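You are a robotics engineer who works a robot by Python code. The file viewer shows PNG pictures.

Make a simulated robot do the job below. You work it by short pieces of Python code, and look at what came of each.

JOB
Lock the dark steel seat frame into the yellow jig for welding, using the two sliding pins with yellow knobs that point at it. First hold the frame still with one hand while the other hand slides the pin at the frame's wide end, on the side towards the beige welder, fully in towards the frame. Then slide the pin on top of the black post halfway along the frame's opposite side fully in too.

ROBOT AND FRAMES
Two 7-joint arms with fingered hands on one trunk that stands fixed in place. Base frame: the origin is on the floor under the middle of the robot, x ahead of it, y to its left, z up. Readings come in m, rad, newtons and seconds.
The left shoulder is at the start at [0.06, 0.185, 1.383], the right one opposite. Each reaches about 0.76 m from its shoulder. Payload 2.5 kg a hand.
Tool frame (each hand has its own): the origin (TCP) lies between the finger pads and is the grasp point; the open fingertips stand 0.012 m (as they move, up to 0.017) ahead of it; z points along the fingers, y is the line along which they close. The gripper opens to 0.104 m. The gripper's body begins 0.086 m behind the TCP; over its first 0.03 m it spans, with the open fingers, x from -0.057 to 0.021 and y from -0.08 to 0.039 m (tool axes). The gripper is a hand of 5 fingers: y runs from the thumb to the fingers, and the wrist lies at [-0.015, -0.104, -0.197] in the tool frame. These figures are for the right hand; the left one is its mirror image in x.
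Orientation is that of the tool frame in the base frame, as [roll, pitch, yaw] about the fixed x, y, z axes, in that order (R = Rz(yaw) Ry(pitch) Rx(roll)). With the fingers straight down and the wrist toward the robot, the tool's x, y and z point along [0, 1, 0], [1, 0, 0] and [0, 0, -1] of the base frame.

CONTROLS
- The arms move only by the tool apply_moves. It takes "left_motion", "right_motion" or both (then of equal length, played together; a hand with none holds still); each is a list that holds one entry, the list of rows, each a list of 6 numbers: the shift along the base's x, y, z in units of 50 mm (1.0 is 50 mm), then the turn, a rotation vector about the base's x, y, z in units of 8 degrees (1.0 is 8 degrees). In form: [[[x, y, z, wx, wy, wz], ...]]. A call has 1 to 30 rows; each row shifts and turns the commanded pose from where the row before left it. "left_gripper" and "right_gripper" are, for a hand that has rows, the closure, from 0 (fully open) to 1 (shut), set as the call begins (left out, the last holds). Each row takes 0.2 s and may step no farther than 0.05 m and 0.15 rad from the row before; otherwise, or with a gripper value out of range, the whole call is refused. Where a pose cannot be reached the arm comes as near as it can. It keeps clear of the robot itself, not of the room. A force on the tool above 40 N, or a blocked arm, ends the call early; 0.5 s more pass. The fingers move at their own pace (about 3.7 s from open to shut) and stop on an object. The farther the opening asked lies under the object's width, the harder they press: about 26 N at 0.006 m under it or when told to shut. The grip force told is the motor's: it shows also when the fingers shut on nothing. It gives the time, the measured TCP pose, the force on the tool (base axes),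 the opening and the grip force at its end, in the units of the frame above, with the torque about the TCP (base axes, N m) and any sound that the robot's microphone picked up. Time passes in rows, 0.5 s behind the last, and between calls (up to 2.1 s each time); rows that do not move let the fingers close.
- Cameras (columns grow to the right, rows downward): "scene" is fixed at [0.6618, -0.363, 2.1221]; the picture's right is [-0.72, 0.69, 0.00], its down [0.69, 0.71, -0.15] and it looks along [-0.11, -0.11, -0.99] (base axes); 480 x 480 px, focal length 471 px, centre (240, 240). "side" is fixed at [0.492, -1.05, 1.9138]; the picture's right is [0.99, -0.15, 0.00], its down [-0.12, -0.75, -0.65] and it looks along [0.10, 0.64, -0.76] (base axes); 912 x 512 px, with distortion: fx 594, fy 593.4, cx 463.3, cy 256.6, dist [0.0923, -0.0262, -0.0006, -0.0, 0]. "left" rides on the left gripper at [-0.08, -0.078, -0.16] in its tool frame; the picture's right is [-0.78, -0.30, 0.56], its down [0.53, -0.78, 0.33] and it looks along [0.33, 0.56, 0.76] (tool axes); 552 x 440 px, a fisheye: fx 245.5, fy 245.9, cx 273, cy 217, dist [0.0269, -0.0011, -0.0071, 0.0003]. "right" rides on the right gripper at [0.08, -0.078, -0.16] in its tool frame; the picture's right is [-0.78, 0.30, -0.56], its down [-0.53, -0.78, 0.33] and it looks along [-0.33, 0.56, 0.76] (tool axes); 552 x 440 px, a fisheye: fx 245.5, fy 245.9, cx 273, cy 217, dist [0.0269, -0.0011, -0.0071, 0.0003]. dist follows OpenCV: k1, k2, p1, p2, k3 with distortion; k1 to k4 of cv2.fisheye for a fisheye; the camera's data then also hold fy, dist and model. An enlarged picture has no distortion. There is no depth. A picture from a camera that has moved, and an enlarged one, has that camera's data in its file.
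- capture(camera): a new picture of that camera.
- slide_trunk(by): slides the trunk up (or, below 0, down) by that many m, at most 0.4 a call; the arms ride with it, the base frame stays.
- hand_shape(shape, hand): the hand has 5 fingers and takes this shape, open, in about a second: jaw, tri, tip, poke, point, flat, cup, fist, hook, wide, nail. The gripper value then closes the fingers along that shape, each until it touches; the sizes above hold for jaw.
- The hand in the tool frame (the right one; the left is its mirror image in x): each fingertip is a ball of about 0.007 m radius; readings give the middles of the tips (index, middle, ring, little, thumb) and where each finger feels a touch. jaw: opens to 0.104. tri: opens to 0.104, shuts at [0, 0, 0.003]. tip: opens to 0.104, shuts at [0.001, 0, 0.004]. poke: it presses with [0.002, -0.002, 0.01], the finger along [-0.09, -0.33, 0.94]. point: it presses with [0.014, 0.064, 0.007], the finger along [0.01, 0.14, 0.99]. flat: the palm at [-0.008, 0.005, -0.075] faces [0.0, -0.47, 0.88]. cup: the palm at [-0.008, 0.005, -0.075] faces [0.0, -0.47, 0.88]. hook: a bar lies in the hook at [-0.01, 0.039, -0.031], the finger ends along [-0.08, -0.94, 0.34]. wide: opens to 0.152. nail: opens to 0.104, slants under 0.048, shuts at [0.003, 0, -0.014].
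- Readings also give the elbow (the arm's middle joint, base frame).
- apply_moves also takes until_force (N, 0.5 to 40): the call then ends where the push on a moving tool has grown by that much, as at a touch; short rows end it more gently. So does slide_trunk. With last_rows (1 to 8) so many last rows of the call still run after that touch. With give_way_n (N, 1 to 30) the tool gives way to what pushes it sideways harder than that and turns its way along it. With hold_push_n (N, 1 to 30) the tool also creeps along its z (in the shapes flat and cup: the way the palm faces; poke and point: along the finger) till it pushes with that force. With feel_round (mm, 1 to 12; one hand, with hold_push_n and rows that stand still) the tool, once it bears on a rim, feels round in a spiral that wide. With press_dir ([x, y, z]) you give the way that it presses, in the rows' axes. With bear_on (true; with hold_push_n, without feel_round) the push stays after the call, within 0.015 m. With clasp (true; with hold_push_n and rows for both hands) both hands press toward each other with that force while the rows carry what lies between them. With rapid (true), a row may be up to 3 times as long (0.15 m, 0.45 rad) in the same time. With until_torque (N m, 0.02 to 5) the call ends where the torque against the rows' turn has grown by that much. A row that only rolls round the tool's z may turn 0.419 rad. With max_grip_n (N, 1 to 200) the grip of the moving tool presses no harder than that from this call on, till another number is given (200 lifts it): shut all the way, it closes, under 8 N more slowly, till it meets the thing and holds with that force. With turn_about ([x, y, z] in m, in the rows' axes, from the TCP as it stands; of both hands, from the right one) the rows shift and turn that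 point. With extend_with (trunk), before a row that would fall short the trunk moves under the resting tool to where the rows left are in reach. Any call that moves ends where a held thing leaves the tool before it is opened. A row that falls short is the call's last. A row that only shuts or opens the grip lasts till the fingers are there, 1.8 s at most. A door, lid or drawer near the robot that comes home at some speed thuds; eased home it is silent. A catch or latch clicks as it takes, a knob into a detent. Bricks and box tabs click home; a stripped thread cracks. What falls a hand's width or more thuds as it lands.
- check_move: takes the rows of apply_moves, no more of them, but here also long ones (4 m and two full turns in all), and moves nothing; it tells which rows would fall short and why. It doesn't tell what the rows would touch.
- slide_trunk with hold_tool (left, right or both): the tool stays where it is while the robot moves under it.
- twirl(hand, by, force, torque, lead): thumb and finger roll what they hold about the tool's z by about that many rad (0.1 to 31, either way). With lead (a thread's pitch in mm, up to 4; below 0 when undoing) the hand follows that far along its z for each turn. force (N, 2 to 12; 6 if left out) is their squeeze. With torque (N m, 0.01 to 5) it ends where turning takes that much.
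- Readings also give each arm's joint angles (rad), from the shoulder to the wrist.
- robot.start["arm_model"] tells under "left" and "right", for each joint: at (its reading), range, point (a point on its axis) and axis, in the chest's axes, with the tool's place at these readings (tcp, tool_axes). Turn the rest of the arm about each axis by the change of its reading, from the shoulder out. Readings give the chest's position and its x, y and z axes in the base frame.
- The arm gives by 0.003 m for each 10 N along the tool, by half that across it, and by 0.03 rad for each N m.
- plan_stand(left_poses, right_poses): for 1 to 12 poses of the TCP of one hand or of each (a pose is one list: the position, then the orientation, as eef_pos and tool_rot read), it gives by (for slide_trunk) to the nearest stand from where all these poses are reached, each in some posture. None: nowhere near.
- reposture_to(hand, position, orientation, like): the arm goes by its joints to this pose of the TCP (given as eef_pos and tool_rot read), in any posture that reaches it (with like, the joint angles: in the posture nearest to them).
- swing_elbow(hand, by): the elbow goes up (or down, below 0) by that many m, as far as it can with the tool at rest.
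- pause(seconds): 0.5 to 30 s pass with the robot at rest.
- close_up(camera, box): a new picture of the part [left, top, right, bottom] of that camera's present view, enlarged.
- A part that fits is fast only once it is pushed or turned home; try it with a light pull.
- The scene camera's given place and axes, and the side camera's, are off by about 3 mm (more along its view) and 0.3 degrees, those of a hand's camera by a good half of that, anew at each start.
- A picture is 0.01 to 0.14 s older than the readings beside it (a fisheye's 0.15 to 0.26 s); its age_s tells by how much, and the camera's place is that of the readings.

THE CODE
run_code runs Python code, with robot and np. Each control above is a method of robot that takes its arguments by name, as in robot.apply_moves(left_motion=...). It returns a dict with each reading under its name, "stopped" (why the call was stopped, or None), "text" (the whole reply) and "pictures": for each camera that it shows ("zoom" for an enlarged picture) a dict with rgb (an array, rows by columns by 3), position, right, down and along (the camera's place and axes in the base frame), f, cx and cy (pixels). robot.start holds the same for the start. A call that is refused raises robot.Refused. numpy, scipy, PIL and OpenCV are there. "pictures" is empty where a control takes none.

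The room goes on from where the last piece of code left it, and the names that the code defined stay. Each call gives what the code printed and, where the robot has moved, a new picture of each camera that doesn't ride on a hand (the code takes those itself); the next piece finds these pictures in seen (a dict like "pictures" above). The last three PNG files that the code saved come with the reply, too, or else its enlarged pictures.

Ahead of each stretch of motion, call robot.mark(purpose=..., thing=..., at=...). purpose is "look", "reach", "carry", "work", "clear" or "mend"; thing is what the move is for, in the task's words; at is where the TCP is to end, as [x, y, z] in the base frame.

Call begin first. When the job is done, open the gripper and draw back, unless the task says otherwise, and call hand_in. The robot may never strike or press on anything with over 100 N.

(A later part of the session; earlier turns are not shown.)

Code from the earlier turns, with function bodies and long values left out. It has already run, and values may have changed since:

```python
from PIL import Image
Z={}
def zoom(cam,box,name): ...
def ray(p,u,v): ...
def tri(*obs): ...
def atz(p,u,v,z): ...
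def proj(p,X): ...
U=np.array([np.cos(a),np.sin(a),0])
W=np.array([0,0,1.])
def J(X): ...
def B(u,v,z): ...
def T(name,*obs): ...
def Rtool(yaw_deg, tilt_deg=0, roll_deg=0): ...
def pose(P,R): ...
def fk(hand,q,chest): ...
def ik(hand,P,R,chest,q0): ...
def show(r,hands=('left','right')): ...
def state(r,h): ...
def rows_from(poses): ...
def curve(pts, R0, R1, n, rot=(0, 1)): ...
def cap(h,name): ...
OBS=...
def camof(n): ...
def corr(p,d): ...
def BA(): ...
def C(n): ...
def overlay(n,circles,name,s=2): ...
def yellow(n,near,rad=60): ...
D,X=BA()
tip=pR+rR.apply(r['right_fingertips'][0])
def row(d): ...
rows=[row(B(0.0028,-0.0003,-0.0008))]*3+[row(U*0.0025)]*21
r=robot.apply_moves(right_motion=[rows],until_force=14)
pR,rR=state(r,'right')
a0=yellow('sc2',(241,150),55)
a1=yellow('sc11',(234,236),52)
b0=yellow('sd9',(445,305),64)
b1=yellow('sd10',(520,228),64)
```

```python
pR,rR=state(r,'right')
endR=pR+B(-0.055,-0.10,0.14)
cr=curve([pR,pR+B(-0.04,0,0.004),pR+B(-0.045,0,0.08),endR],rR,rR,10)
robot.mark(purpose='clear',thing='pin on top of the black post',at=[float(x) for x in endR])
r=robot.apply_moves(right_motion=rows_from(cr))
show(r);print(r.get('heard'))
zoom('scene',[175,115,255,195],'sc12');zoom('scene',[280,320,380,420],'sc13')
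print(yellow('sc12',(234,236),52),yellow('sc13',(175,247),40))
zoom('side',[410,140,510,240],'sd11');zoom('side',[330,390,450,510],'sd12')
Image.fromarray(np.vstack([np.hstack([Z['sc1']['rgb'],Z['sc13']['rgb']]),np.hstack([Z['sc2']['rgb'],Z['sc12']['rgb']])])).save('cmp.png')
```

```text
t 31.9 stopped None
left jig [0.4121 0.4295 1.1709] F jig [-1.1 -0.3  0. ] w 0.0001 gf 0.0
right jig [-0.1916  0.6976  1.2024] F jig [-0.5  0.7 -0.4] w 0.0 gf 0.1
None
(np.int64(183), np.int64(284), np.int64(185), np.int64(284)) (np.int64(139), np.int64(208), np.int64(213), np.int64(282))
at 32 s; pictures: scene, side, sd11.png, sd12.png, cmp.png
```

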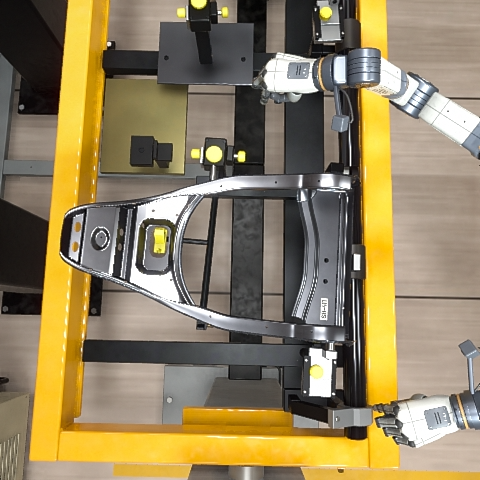

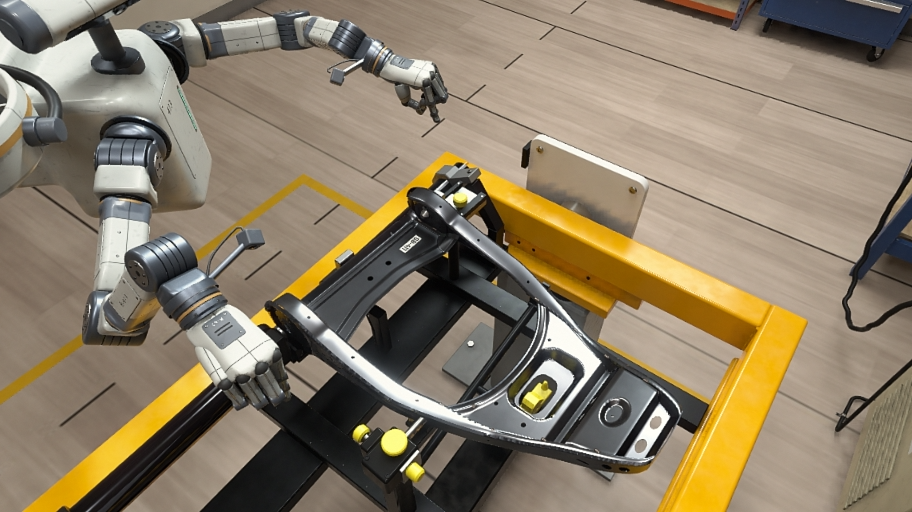

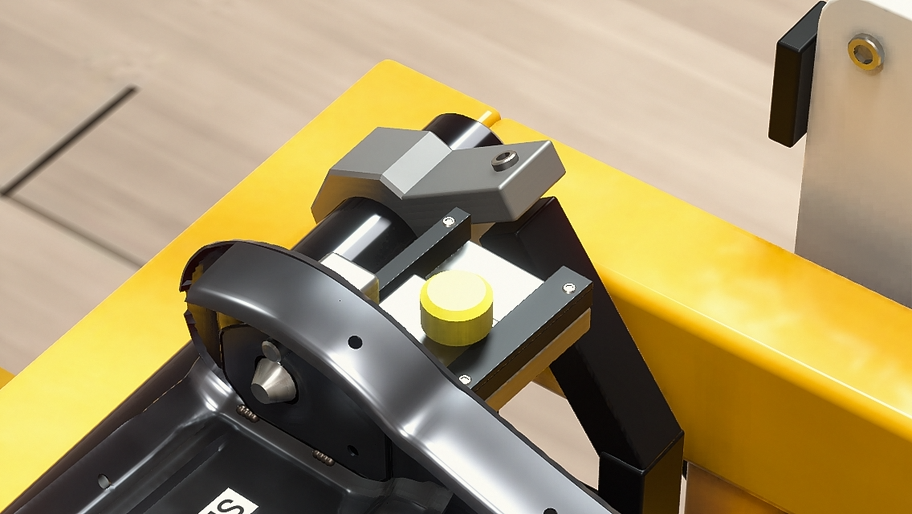

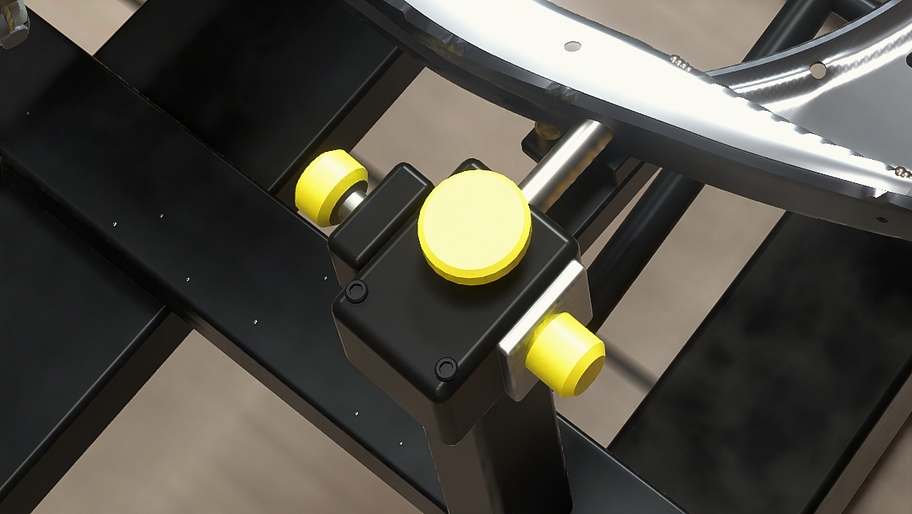

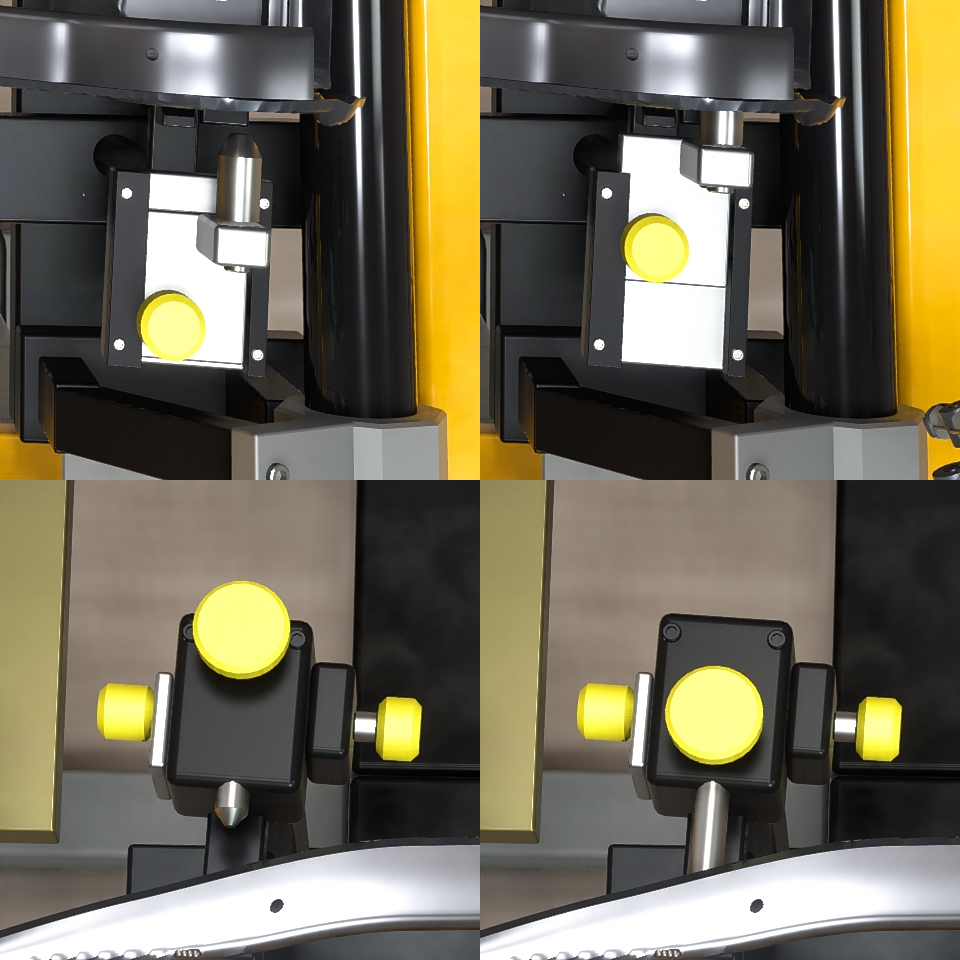

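```python
robot.mark(purpose='clear',thing='seat frame and jig',at=[float(x) for x in endR])
robot.hand_shape(shape='jaw',hand='right');r=robot.hand_shape(shape='jaw',hand='left')
show(r)
Z['sc14']=robot.close_up(camera='scene',box=[175,115,255,195])['pictures']['zoom'];Z['sc15']=robot.close_up(camera='scene',box=[280,320,380,420])['pictures']['zoom']
print(yellow('sc14',(234,236),52),yellow('sc15',(175,247),40))
```

```text
t 33.8 stopped None
left jig [0.4121 0.4297 1.1707] F jig [ 0.1 -0.6 -0.1] w 0.0932 gf 0.0
right jig [-0.1914  0.6981  1.2024] F jig [0.1 0.1 0.7] w 0.1021 gf 0.1
(np.int64(183), np.int64(284), np.int64(185), np.int64(284)) (np.int64(140), np.int64(208), np.int64(213), np.int64(282))
at 34 s; pictures: scene, side, 086_zoom.png, 087_zoom.png
```

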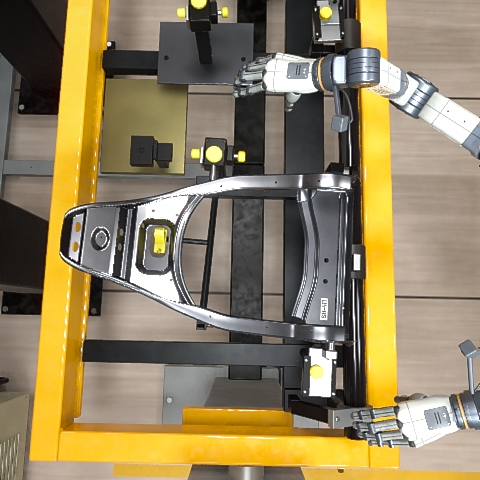

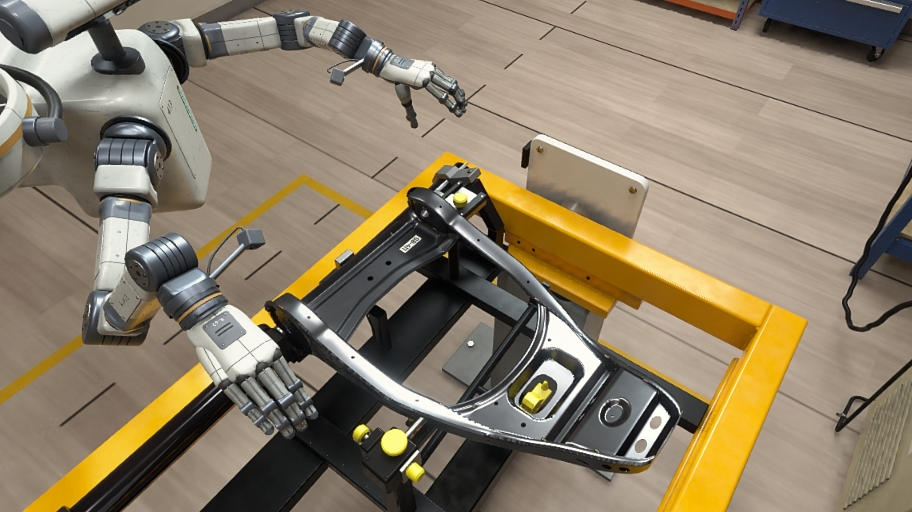

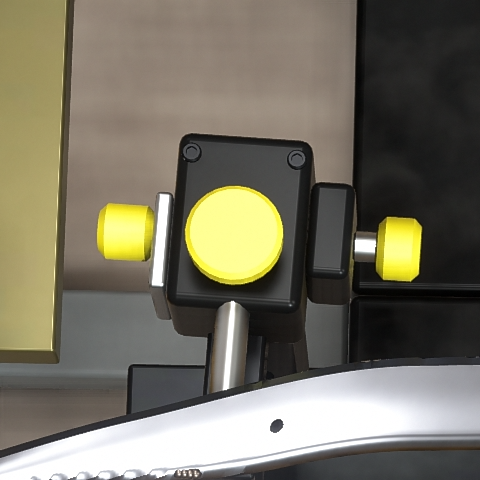

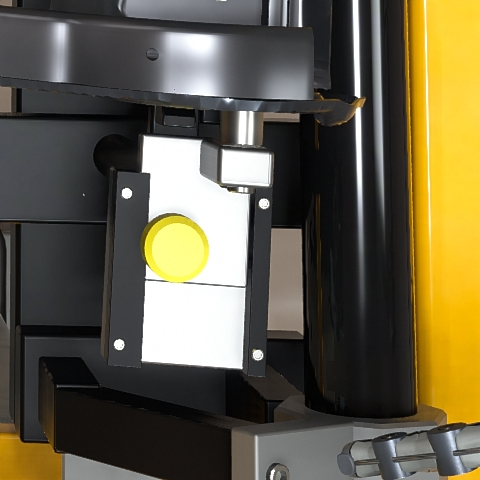

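Request:
hand_in()

```text
Handed in.
```

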